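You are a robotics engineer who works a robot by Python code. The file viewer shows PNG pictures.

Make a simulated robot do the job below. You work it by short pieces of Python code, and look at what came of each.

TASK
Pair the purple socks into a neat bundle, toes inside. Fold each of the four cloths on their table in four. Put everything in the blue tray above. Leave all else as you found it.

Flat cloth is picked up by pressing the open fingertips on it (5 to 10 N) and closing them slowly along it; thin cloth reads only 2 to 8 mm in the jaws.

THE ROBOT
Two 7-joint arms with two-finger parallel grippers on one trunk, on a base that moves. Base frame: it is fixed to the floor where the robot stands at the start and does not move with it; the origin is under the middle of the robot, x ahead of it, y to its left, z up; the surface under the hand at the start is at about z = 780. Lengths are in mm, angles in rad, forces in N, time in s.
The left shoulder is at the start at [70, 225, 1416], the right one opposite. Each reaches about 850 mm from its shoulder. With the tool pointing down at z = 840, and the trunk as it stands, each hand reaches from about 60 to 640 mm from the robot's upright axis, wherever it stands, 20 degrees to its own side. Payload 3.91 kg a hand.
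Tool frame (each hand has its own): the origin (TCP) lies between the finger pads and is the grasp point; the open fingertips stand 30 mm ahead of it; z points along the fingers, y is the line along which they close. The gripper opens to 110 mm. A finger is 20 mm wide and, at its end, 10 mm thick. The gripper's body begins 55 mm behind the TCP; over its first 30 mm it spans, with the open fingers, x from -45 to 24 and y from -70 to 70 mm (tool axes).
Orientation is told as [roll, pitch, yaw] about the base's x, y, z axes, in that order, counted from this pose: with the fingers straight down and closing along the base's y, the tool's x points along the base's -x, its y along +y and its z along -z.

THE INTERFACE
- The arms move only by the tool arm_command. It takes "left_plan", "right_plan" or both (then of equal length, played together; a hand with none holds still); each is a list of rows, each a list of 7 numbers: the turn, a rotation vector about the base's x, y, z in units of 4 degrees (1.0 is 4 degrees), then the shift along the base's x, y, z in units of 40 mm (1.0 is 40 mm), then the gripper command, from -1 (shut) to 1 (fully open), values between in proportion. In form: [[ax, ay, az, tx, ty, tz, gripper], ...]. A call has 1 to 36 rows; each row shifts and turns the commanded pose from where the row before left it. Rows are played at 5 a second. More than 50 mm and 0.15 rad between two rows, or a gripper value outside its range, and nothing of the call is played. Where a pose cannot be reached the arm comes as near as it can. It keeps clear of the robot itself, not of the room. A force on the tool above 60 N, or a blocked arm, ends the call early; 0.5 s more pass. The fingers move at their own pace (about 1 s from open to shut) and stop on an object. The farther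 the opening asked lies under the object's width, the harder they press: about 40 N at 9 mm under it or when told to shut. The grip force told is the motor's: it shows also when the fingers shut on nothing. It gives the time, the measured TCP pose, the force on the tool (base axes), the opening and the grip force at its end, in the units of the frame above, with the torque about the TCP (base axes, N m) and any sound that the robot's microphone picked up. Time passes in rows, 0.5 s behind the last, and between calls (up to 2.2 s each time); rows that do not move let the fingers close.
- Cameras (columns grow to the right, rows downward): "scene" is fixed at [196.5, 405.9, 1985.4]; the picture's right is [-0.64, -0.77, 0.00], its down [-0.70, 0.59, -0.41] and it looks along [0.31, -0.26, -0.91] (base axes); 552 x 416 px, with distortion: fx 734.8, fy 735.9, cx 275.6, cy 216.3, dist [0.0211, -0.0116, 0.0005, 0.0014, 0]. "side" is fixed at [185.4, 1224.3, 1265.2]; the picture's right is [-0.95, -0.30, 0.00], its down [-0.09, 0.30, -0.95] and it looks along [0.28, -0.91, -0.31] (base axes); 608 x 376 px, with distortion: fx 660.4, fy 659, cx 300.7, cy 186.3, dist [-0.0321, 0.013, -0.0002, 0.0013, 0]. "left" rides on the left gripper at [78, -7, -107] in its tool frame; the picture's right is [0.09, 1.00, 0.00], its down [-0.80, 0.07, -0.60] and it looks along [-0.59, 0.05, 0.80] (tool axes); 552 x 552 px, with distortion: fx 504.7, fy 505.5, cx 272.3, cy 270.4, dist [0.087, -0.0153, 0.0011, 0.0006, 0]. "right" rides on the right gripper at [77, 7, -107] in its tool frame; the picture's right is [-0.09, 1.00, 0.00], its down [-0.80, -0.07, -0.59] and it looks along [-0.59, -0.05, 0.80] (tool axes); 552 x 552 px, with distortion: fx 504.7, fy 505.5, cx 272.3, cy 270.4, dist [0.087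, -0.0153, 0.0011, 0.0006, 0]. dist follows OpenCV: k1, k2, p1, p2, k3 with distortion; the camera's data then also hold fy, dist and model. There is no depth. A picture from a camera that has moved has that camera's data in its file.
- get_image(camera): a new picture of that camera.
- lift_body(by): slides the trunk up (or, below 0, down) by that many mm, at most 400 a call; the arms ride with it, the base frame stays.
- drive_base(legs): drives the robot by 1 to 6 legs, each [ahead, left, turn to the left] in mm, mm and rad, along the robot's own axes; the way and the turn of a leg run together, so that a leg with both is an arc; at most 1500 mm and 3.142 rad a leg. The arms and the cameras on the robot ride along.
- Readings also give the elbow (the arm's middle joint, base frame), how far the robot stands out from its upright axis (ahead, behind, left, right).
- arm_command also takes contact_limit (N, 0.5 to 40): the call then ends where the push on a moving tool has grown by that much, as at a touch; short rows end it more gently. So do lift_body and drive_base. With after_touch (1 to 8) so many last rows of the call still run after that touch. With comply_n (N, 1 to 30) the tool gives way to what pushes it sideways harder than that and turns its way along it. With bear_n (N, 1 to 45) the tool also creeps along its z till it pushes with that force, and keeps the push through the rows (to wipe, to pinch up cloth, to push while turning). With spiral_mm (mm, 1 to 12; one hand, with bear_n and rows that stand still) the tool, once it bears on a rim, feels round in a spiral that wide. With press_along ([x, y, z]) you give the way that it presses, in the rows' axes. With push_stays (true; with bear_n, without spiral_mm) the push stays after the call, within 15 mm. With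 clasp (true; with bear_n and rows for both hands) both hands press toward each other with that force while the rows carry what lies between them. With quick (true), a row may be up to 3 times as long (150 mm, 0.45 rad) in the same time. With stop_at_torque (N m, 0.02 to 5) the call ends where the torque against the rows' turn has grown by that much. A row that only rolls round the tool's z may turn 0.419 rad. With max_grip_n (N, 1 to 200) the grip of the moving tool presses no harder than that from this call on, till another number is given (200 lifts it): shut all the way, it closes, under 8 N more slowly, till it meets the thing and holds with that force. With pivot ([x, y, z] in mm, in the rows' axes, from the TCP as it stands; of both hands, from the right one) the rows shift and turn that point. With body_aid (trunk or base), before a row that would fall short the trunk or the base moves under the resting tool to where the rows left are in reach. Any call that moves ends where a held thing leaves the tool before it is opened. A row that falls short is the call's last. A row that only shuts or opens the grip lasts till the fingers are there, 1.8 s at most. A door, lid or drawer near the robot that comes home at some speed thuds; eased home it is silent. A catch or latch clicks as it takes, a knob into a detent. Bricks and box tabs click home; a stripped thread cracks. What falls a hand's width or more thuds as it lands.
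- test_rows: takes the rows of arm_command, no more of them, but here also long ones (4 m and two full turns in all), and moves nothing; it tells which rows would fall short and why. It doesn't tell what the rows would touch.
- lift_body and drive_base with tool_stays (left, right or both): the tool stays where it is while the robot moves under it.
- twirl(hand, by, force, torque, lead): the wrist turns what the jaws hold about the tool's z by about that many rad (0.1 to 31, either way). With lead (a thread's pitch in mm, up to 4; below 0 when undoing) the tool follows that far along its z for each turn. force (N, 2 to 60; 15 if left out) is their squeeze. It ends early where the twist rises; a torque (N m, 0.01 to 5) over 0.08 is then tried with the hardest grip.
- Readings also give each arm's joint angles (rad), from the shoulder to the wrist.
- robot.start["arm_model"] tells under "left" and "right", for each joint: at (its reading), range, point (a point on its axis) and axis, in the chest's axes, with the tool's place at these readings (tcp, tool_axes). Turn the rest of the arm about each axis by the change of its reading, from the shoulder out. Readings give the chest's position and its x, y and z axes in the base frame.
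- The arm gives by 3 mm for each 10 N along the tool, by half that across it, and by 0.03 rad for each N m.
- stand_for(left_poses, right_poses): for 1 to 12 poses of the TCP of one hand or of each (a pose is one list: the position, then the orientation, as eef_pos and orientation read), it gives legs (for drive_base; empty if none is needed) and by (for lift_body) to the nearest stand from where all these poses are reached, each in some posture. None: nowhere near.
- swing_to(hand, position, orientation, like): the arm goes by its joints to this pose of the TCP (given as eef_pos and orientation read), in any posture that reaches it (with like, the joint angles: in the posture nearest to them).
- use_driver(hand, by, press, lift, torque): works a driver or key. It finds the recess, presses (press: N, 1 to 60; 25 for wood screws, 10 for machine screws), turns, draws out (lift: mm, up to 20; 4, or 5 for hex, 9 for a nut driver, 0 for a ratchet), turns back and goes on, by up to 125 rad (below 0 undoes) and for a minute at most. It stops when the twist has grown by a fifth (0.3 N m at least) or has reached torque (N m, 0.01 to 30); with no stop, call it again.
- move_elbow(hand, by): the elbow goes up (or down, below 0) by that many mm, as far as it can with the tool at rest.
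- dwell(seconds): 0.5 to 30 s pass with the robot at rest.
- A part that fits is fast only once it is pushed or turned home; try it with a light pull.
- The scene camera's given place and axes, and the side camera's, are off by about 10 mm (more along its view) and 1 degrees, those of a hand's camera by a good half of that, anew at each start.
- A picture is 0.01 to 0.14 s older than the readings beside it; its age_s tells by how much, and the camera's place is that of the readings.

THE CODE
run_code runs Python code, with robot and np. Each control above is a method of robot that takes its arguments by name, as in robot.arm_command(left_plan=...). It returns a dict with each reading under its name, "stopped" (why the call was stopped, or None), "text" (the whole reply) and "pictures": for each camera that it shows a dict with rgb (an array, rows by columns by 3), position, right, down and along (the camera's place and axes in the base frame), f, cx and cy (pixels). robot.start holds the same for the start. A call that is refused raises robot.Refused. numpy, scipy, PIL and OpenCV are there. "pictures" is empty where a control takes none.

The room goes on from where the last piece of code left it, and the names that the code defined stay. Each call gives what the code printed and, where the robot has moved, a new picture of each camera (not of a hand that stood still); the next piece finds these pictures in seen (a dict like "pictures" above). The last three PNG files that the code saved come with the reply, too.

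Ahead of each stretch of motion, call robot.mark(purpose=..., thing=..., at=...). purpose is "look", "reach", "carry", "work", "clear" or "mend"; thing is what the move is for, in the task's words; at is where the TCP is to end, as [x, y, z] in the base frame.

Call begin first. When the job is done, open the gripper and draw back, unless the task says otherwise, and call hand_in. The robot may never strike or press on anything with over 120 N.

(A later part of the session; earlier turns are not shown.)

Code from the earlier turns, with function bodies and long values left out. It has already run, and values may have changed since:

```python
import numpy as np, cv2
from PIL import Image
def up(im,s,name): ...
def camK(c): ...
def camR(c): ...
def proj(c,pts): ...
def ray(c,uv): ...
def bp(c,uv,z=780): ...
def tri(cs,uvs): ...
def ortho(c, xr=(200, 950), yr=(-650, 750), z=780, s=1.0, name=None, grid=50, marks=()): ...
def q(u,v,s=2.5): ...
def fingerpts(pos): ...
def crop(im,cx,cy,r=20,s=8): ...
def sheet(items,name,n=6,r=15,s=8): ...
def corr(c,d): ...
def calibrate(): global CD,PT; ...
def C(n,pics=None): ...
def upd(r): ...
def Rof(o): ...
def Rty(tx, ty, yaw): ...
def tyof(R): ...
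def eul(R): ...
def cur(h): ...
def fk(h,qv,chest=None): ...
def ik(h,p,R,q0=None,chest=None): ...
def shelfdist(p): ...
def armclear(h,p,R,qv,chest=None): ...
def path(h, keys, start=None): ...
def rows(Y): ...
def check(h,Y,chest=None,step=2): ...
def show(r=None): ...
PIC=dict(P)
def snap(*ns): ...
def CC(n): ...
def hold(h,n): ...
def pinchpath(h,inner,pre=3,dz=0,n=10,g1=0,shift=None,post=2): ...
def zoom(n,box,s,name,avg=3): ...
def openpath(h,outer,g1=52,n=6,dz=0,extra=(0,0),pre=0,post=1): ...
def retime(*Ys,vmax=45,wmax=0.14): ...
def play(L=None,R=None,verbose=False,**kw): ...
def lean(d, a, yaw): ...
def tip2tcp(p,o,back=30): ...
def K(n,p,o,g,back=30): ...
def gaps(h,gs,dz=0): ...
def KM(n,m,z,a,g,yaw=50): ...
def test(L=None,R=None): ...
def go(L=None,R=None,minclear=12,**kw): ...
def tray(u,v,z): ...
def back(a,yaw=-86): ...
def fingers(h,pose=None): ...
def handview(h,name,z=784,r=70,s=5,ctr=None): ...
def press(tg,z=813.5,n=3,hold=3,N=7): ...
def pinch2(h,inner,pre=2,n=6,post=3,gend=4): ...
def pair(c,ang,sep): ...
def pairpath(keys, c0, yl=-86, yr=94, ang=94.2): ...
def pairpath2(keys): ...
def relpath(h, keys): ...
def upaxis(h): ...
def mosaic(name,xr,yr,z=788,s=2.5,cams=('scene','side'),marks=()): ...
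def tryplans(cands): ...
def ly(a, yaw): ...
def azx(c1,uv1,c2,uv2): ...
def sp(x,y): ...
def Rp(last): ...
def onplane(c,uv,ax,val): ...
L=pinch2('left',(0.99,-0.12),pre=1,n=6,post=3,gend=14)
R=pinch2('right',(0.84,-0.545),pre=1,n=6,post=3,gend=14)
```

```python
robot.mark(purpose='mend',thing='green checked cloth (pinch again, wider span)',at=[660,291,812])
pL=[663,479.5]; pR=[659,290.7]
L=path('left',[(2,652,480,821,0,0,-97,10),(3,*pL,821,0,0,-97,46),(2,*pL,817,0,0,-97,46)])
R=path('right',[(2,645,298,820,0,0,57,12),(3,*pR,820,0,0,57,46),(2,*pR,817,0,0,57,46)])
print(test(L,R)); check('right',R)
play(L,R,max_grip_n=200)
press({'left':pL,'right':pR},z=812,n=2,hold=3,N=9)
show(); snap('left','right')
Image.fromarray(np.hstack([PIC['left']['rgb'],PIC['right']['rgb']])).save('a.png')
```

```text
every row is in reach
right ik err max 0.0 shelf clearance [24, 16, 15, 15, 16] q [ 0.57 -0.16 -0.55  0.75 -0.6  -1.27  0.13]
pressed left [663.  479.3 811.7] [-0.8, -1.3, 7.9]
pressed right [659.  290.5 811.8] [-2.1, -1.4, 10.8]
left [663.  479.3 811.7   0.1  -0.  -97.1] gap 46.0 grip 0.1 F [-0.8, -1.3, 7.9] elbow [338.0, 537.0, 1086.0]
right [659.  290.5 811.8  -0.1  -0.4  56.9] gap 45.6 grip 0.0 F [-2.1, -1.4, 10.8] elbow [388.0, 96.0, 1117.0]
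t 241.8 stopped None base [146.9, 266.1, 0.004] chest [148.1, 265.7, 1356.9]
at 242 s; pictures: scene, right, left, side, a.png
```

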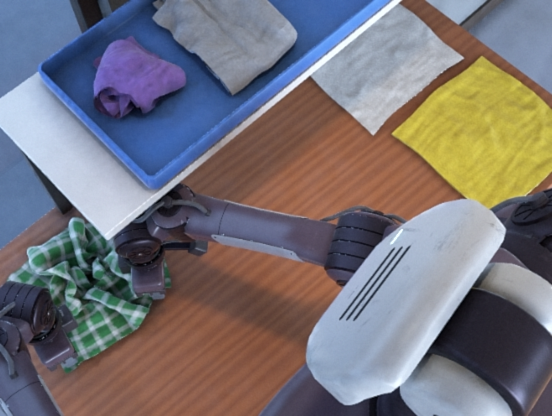

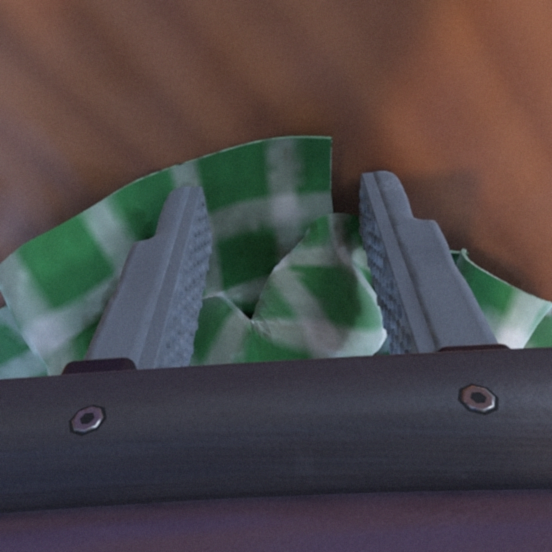

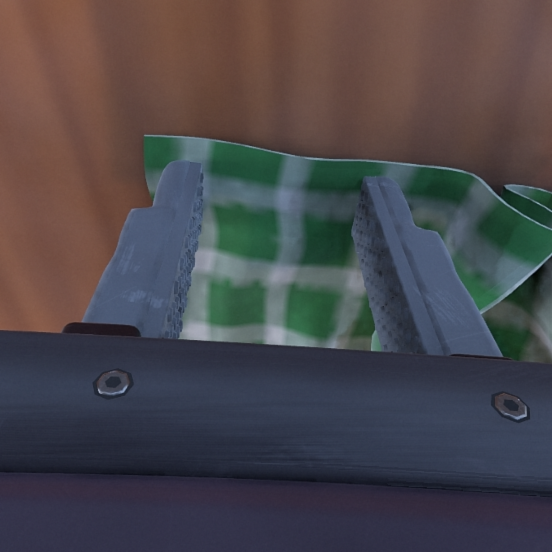

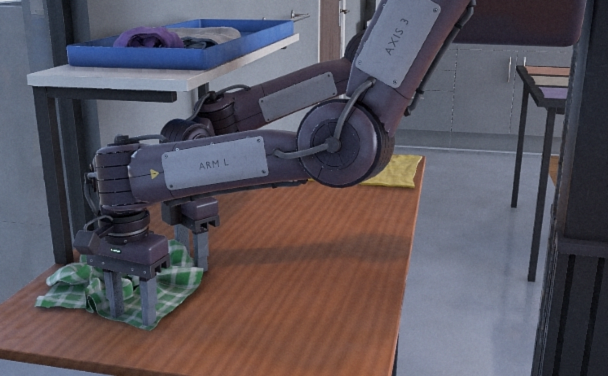

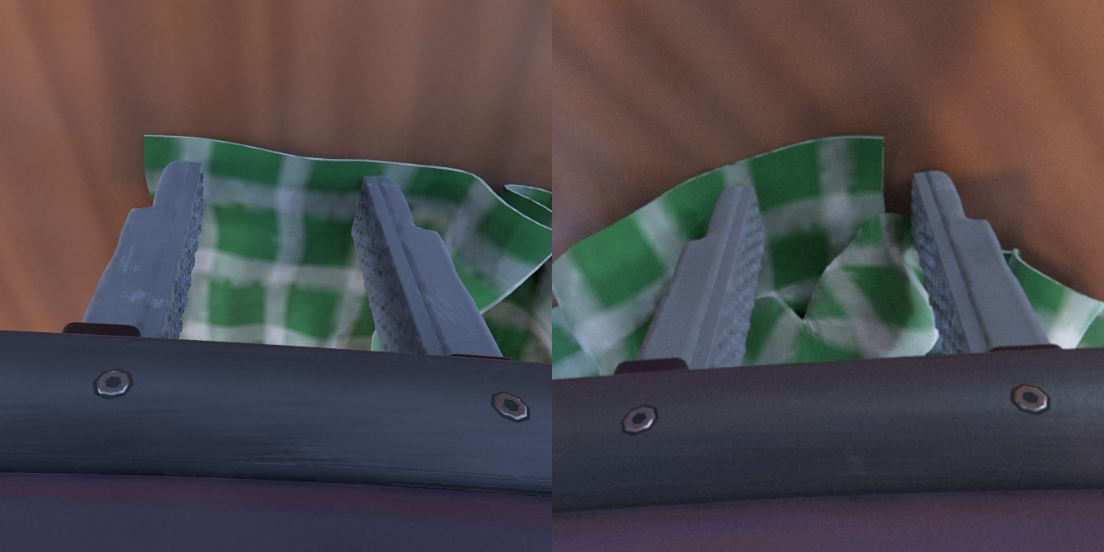

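```python
robot.mark(purpose='reach',thing='green checked cloth (pinch left corner)',at=[672,478,812])
L=pinch2('left',(0.99,-0.12),pre=1,n=9,post=3,gend=24)
r=play(L,None,bear_n=9); show()
snap('left','right')
Image.fromarray(np.hstack([PIC['left']['rgb'],PIC['right']['rgb']])).save('a.png')
```

```text
left [674.8 477.7 811.7   0.1  -0.3 -96.9] gap 2.7 grip 6.6 F [1.4, -0.9, 7.2] elbow [348.0, 536.0, 1091.0]
right [659.1 290.6 811.9  -0.1  -0.4  56.9] gap 45.6 grip 0.0 F [-0.3, -1.0, 7.6] elbow [387.0, 96.0, 1115.0]
t 255.0 stopped None base [146.9, 266.1, 0.004] chest [149.7, 265.9, 1356.8]
at 255 s; pictures: scene, left, side, a.png
```

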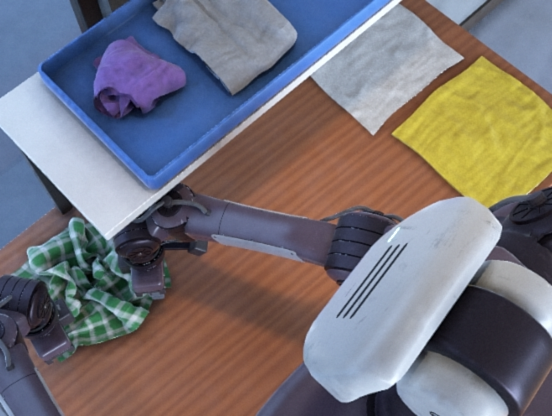

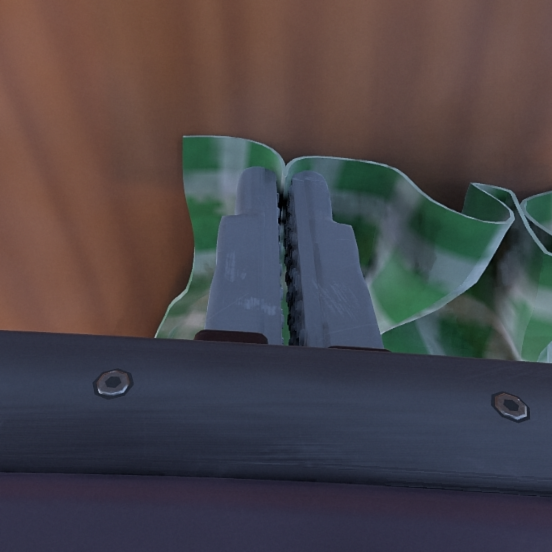

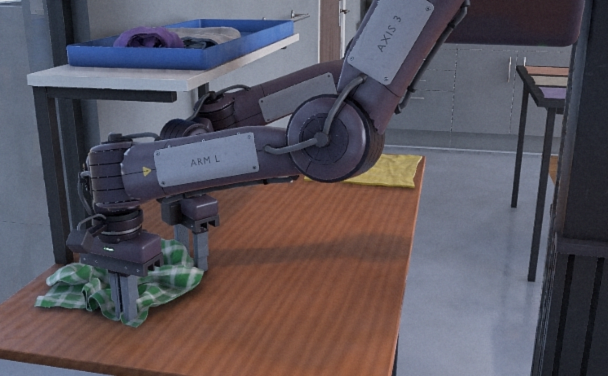

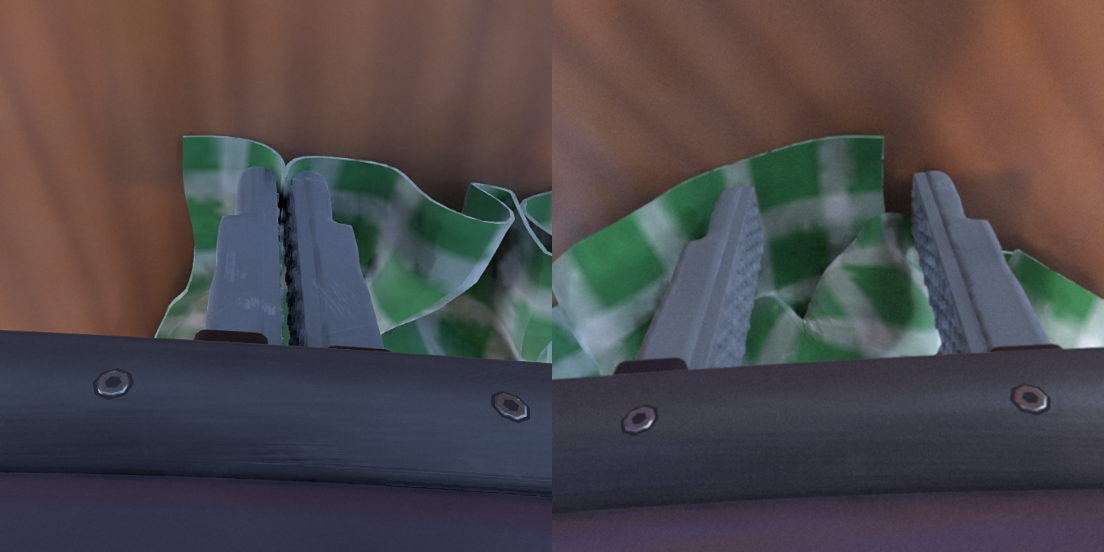

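```python
robot.mark(purpose='work',thing='green checked cloth (draw the near edge open)',at=[660,538,838])
L=path('left',[(2,673,482,824,0,0,-97,0),(6,660,538,838,0,0,-92,0)])
go(L,None); show()
zoom('scene',(0,205,185,400),5,'a.png'); zoom('right',(0,0,552,400),2,'b.png')
```

```text
left [658.2 539.  833.5  -0.2   0.5 -92.2] gap 2.7 grip 6.5 F [2.2, 1.4, -0.6] elbow [329.0, 545.0, 1084.0]
right [659.3 291.  811.9  -0.2  -0.3  56.9] gap 45.6 grip 0.4 F [-0.5, -1.6, 8.1] elbow [386.0, 95.0, 1115.0]
t 257.0 stopped None base [146.9, 266.1, 0.004] chest [150.5, 266.9, 1356.8]
at 257 s; pictures: scene, left, side, a.png, b.png
```

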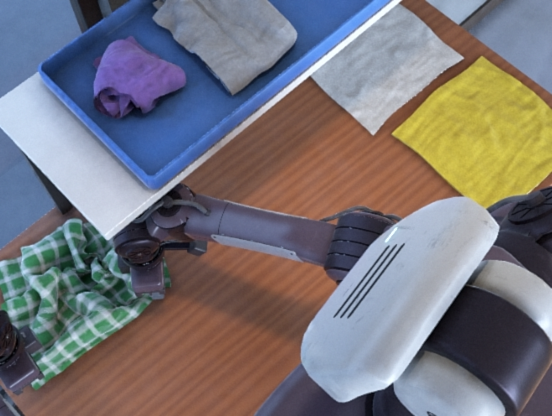

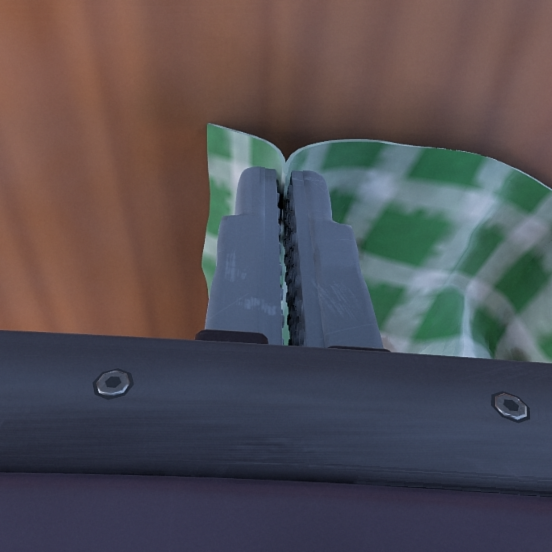

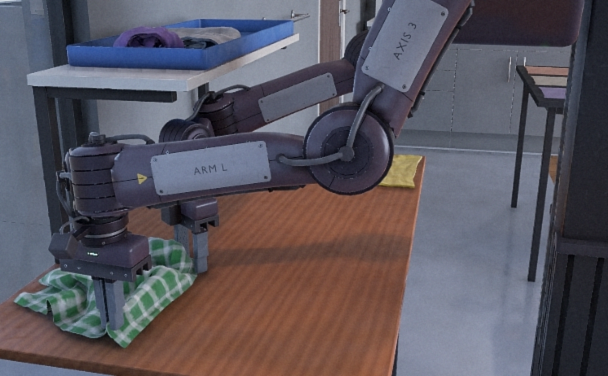

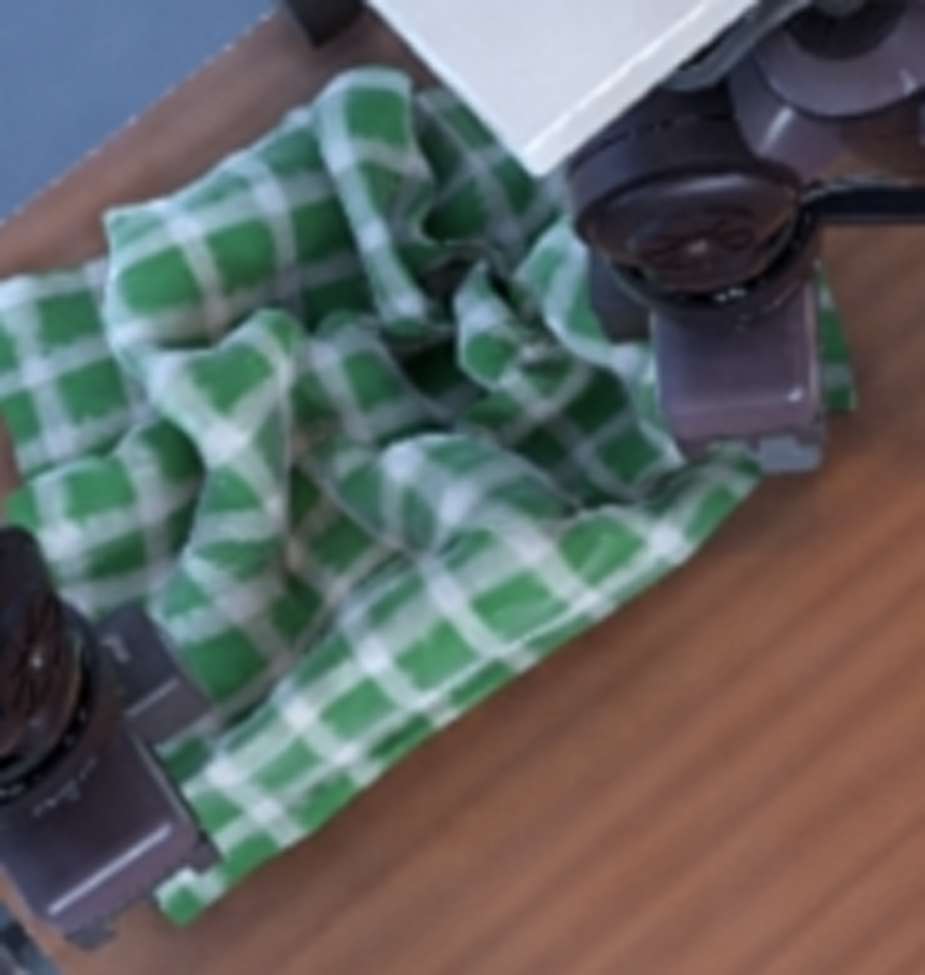

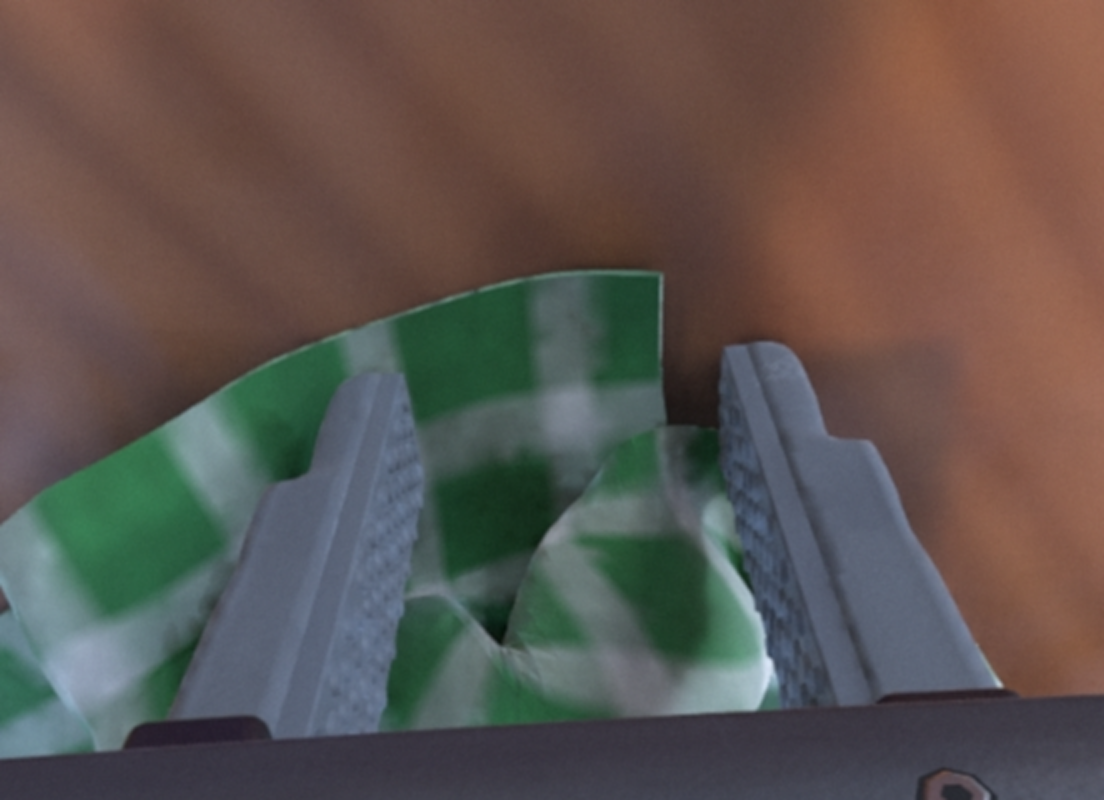

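```python
robot.mark(purpose='work',thing='green checked cloth (draw the near edge open)',at=[665,598,845])
L=path('left',[(8,665,598,845,0,0,-90,0)])
go(L,None,max_grip_n=25,contact_limit=7); show()
zoom('scene',(0,205,185,416),5,'a.png'); zoom('right',(0,0,552,400),2,'b.png')
```

```text
left [664.8 597.7 844.8  -0.1  -0.3 -89.9] gap 2.3 grip 21.8 F [0.4, 0.5, -0.3] elbow [337.0, 566.0, 1092.0]
right [659.4 291.  811.8  -0.3  -0.4  56.9] gap 45.6 grip 0.1 F [-0.5, -1.1, 7.9] elbow [386.0, 95.0, 1115.0]
t 260.0 stopped None base [146.9, 266.1, 0.004] chest [150.6, 267.0, 1356.8]
at 260 s; pictures: scene, left, side, a.png, b.png
```

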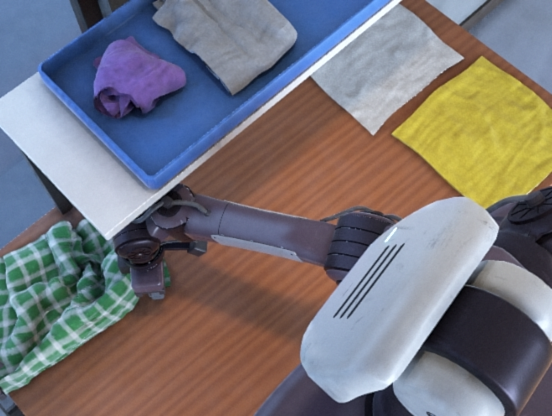

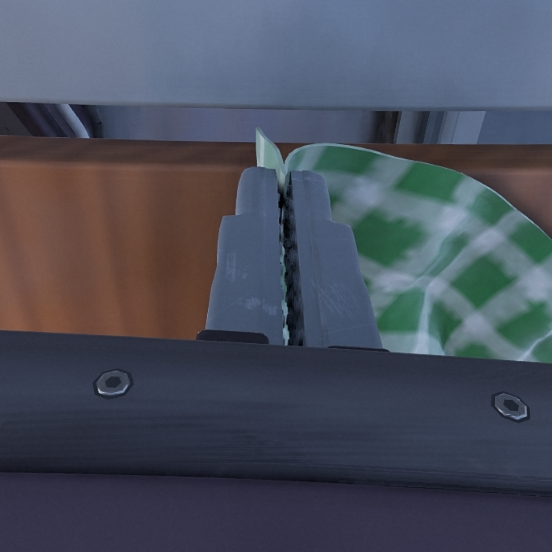

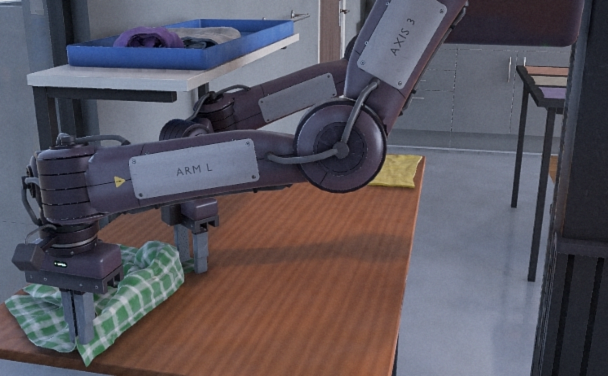

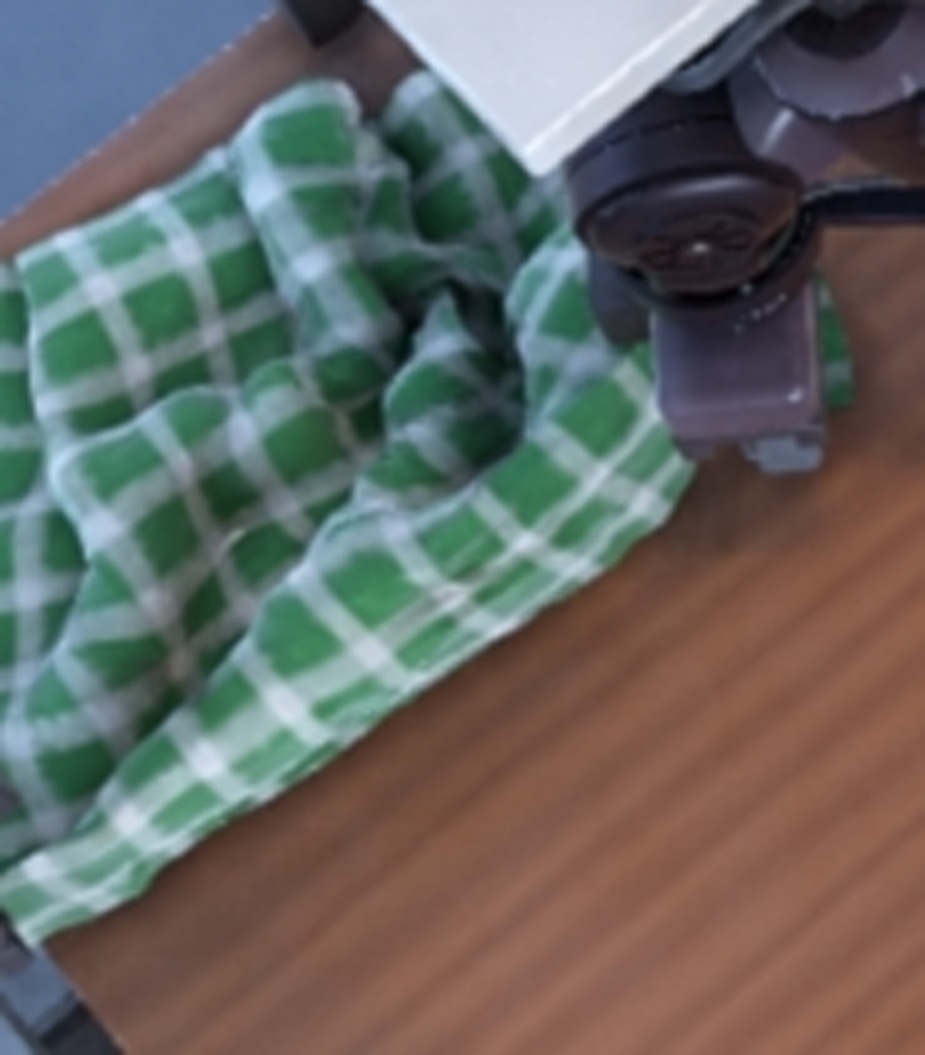

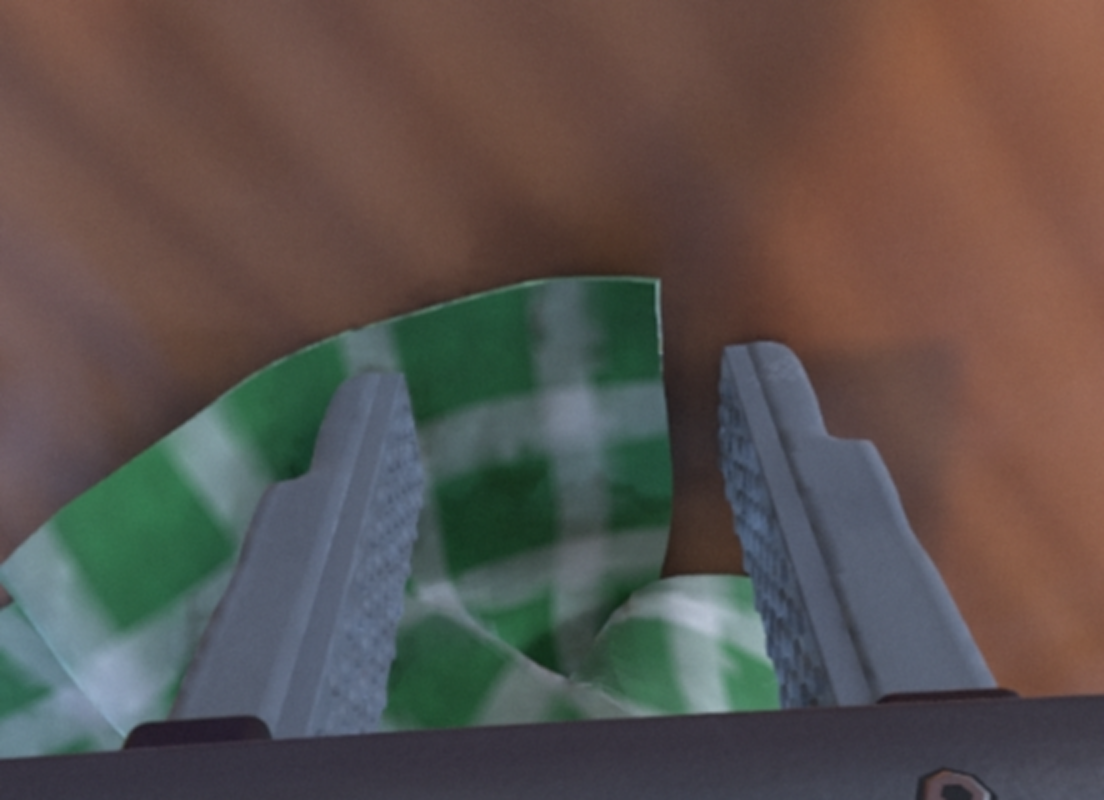

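```python
handview('right','b.png',r=70,s=7,z=784,ctr=[680,290])
ortho(CC('scene'),xr=(580,900),yr=(230,620),z=795,s=2.8,name='c.png',grid=20)
```

```text
at 260 s; pictures: b.png, c.png
```

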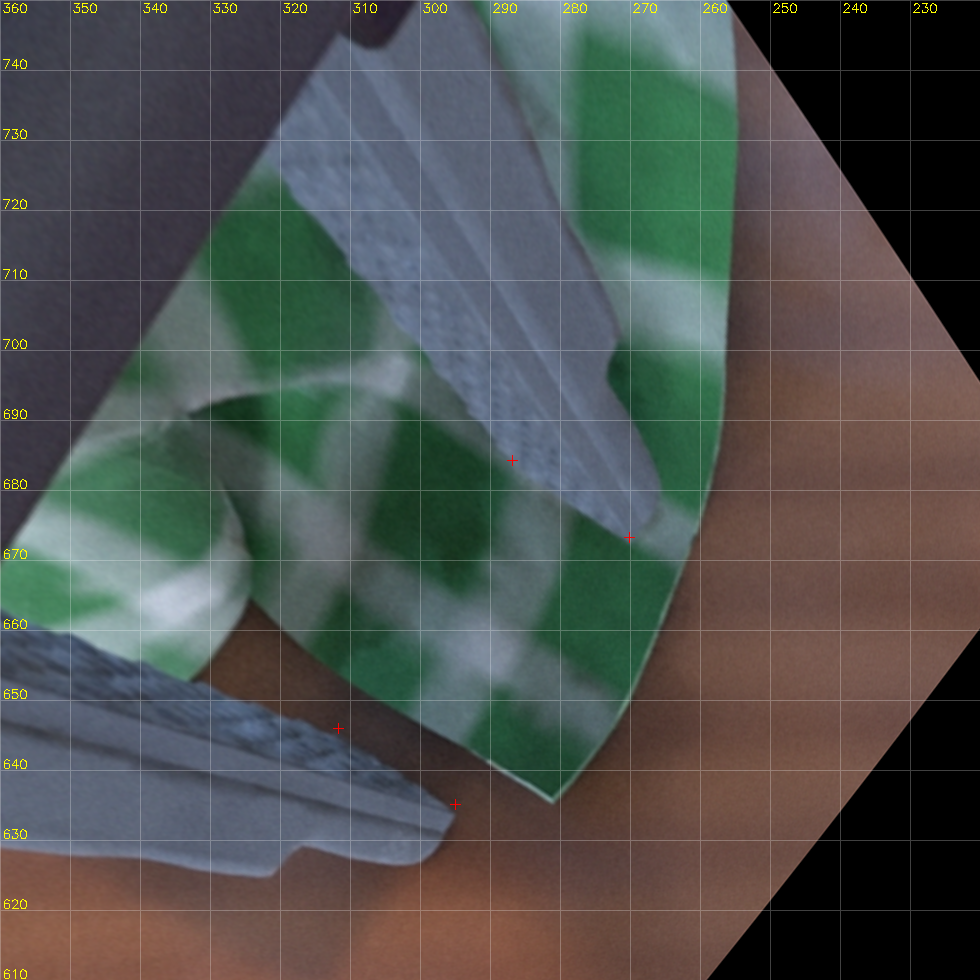

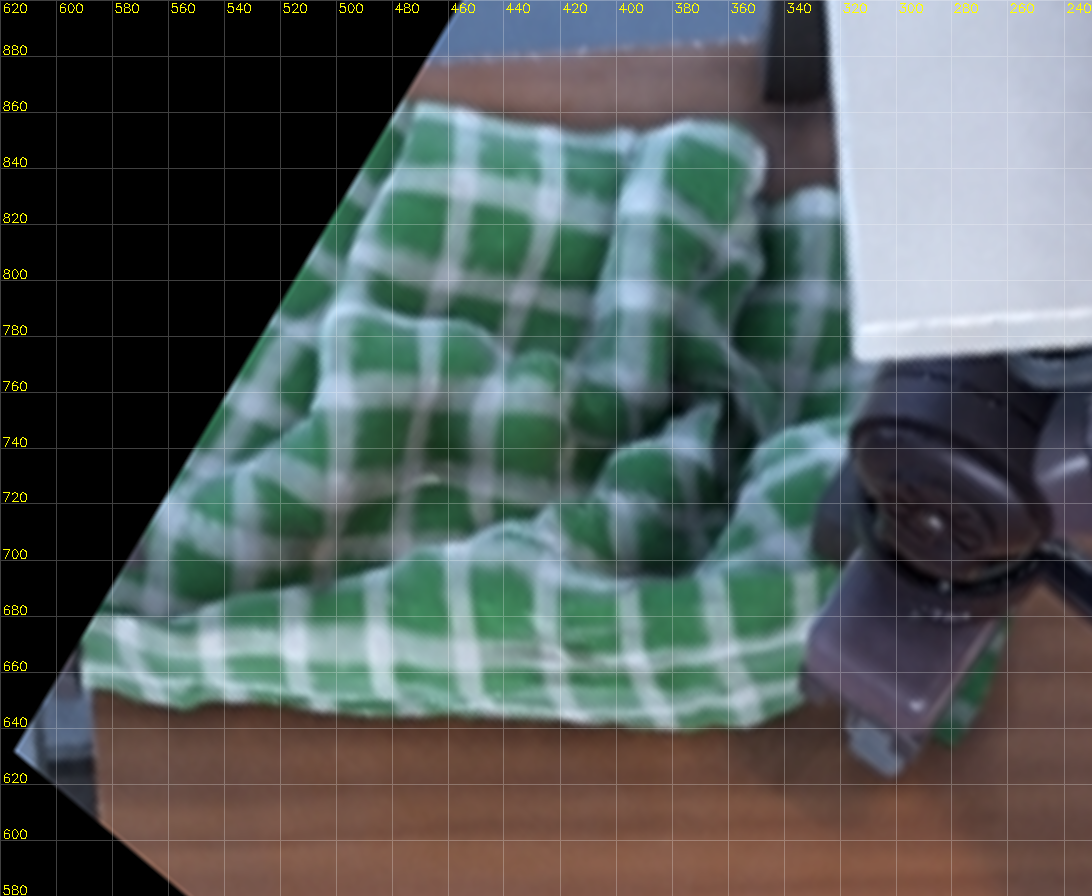

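```python
robot.mark(purpose='reach',thing='green checked cloth (pinch right corner)',at=[670,277,812])
pR=[670,277.5]
R=path('right',[(2,659,290,823,0,0,58,46),(3,*pR,823,0,0,62,46),(2,*pR,817,0,0,62,46)])
go(None,R,minclear=9)
press({'right':pR},z=812,n=2,hold=3,N=9)
show(); zoom('right',(0,0,552,400),2,'b.png')
```

```text
pressed right [671.1 278.  812.9] [-2.3, -0.1, 9.1]
left [665.  597.7 844.6  -0.1  -0.3 -89.9] gap 2.3 grip 22.8 F [0.9, 0.9, 0.2] elbow [337.0, 566.0, 1093.0]
right [671.1 278.  812.9  -0.2  -0.   62.2] gap 45.6 grip 0.1 F [-2.3, -0.1, 9.1] elbow [397.0, 92.0, 1122.0]
t 263.2 stopped None base [146.9, 266.1, 0.004] chest [150.1, 266.9, 1356.9]
at 263 s; pictures: scene, right, side, b.png
```

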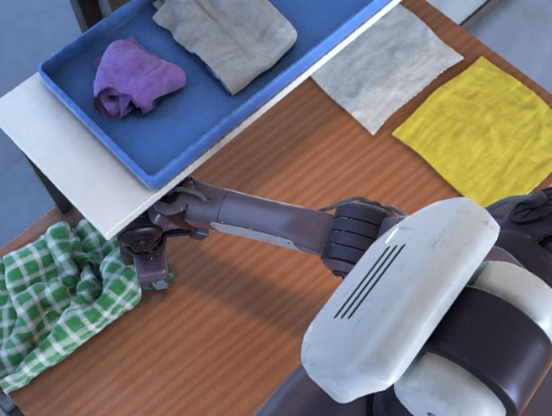

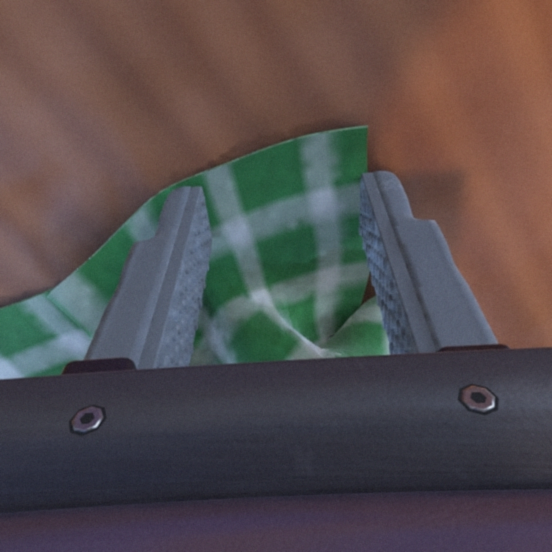

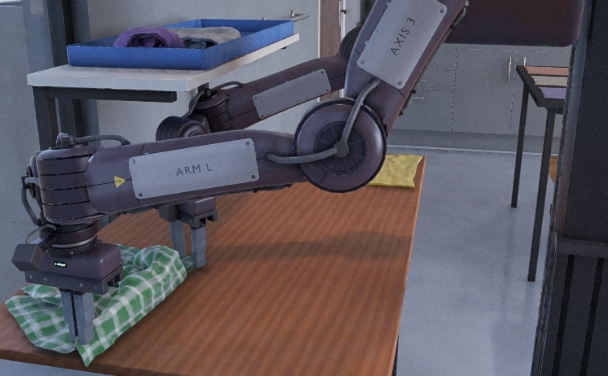

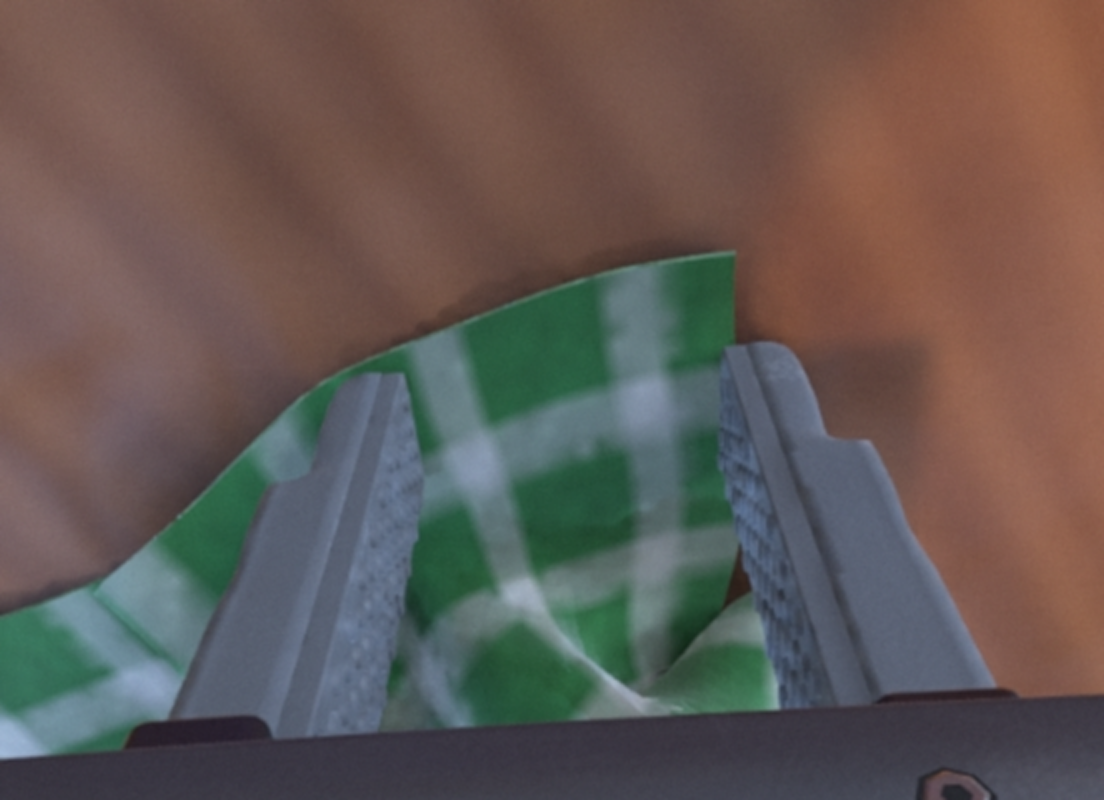

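```python
R=pinch2('right',(0.88,-0.47),pre=1,n=9,post=3,gend=32)
r=play(None,R,bear_n=9,max_grip_n=200); show()
zoom('right',(0,0,552,400),2,'b.png')
```

```text
left [665.2 597.8 844.6  -0.1  -0.3 -89.9] gap 2.3 grip 23.0 F [0.8, 0.6, 0.5] elbow [337.0, 566.0, 1092.0]
right [678.2 274.5 813.1   0.1   0.3  62.3] gap 1.2 grip 0.8 F [1.0, -1.0, 9.2] elbow [402.0, 93.0, 1127.0]
t 281.0 stopped None base [146.9, 266.1, 0.004] chest [151.0, 266.8, 1356.8]
at 281 s; pictures: scene, right, side, b.png
```

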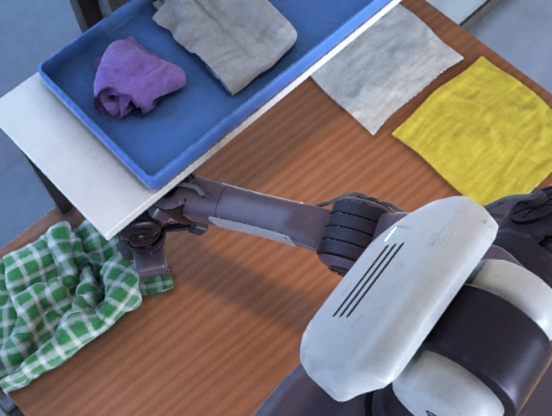

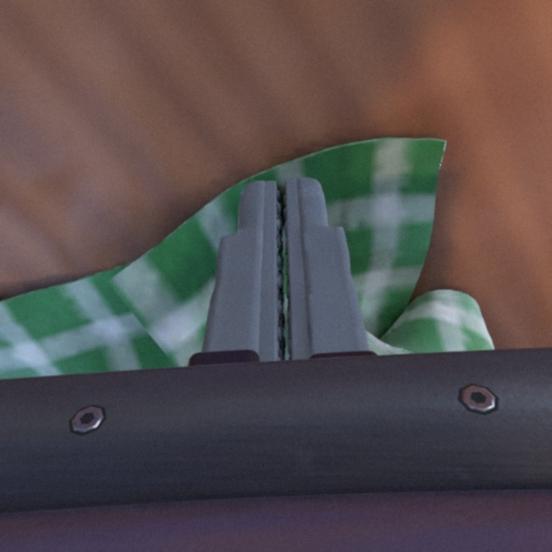

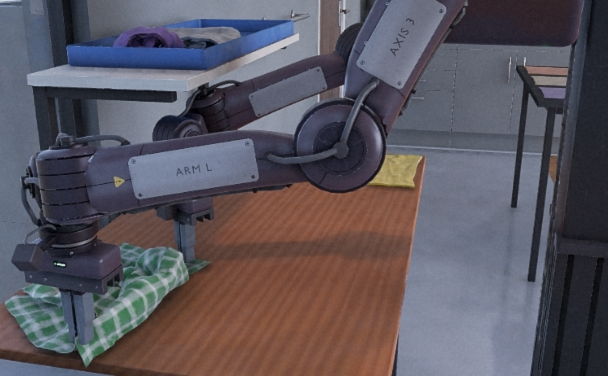

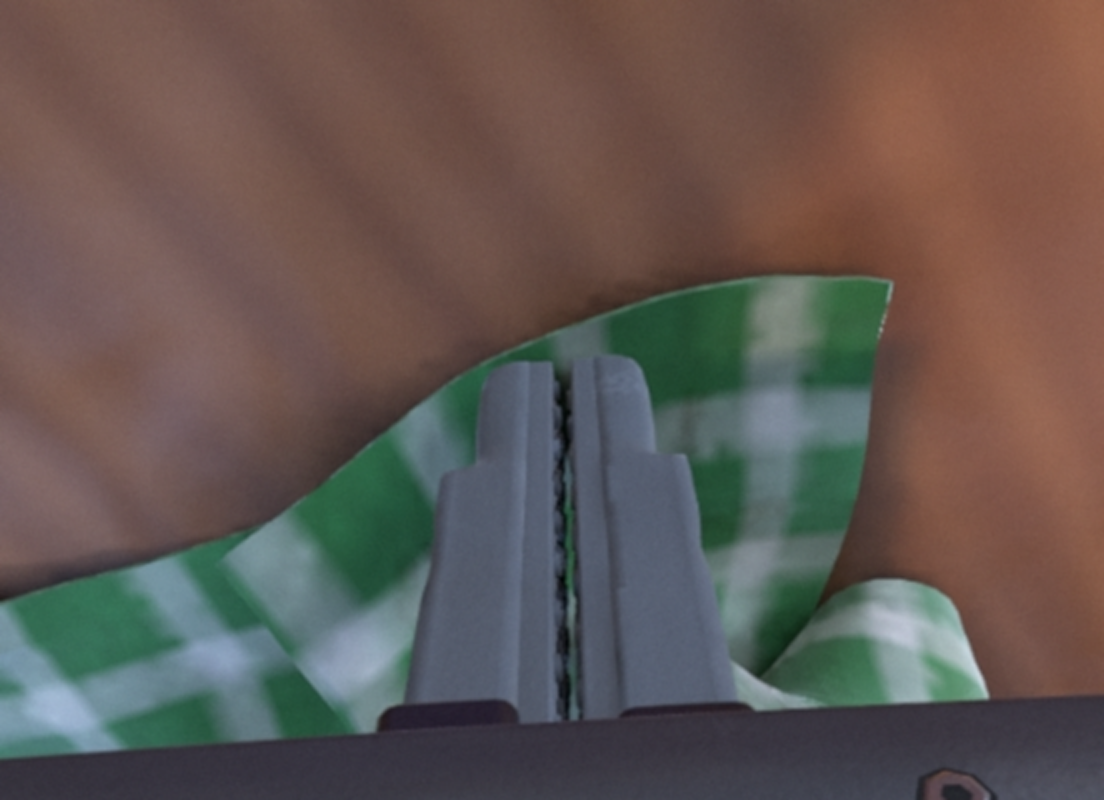

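```python
robot.mark(purpose='mend',thing='green checked cloth (drag right corner out of the pleat)',at=[580,250,812])
p=np.array([678.2,274.5])+26*np.array([-0.88,0.47])
R=path('right',[(2,677,275,822,0,0,62,0),(2,*p,822,0,0,62,0),(1,*p,816,0,0,62,0)])
go(None,R,minclear=8)
press({'right':p},z=812,n=2,hold=2,N=6)
zoom('right',(0,0,552,400),2,'b.png')
```

```text
pressed right [655.4 286.8 811.6] [-1.8, -1.1, 6.7]
at 283 s; pictures: scene, right, side, b.png
```

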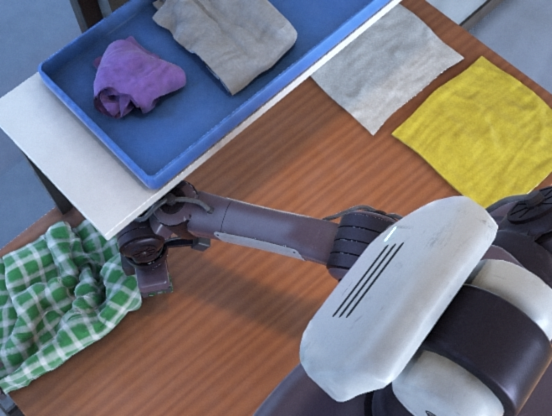

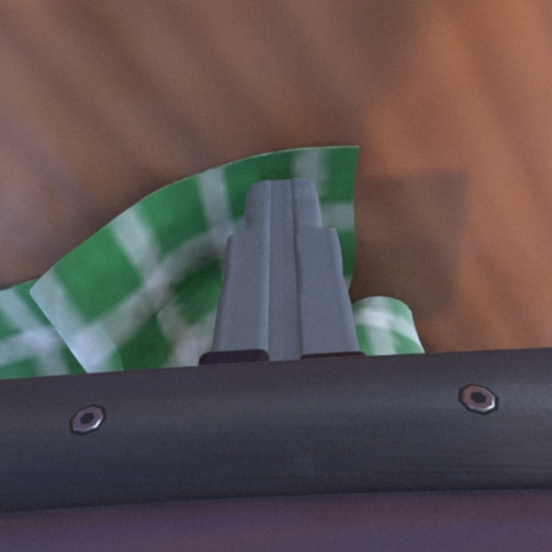

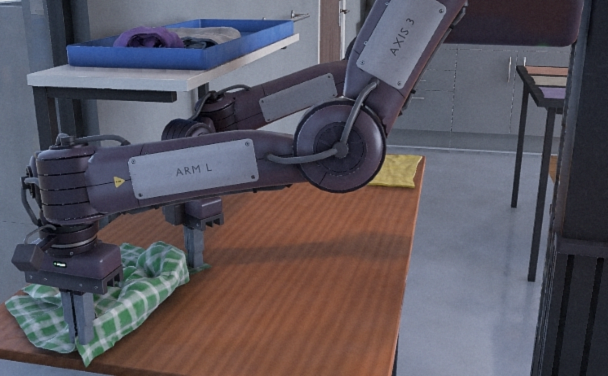

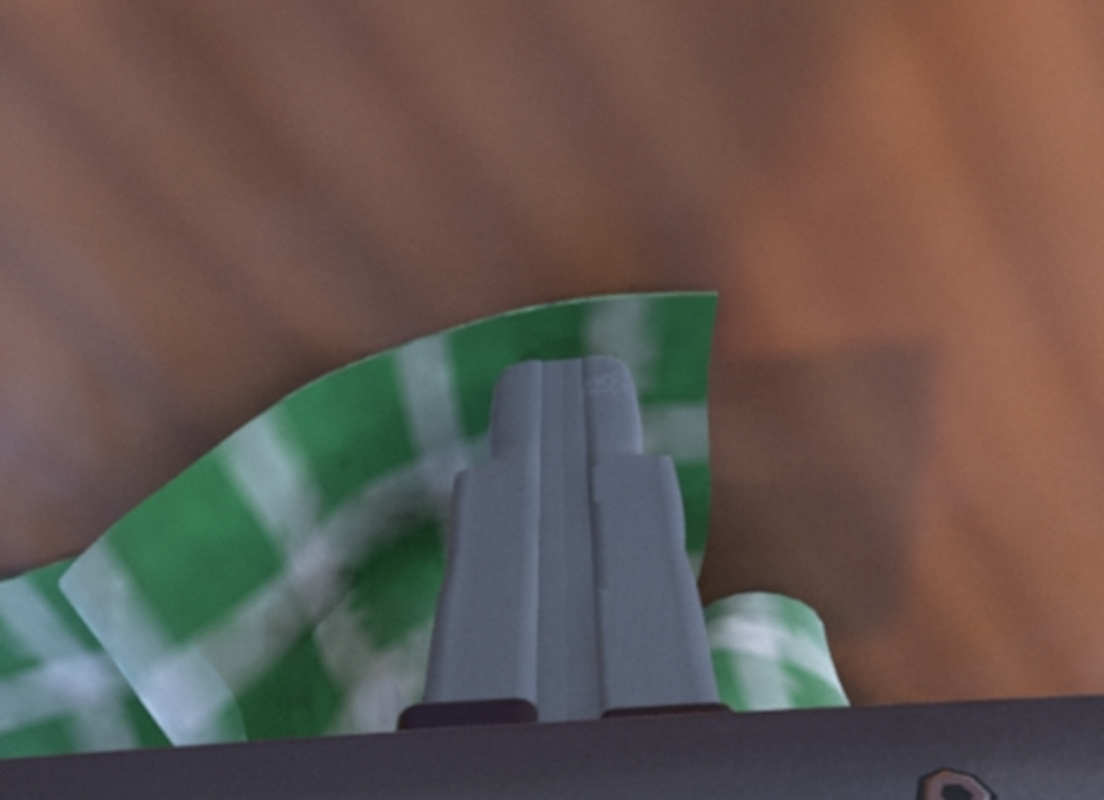

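```python
robot.mark(purpose='work',thing='green checked cloth (draw the near edge out)',at=[530,205,811])
R=path('right',[(2,650,284,810.3,0,0,63,0),(9,535,200,810.3,0,0,88,0)])
L=path('left',[(2,663,595,844,0,0,-90,0),(9,560,530,842,0,0,-90,0)])
go(L,R,minclear=8); show()
zoom('scene',(0,205,260,416),4,'a.png'); zoom('right',(0,0,552,400),2,'b.png')
```

```text
left [560.  530.5 842.9   0.2   0.2 -89.9] gap 2.3 grip 23.2 F [-0.4, 0.1, 0.6] elbow [241.0, 505.0, 1058.0]
right [535.2 199.9 811.5  -0.1  -0.1  88.1] gap 0.0 grip 31.2 F [-2.1, -0.4, 7.9] elbow [277.0, 7.0, 1064.0]
t 286.2 stopped None base [146.9, 266.1, 0.004] chest [149.5, 266.4, 1356.9]
at 286 s; pictures: scene, right, left, side, a.png, b.png
```

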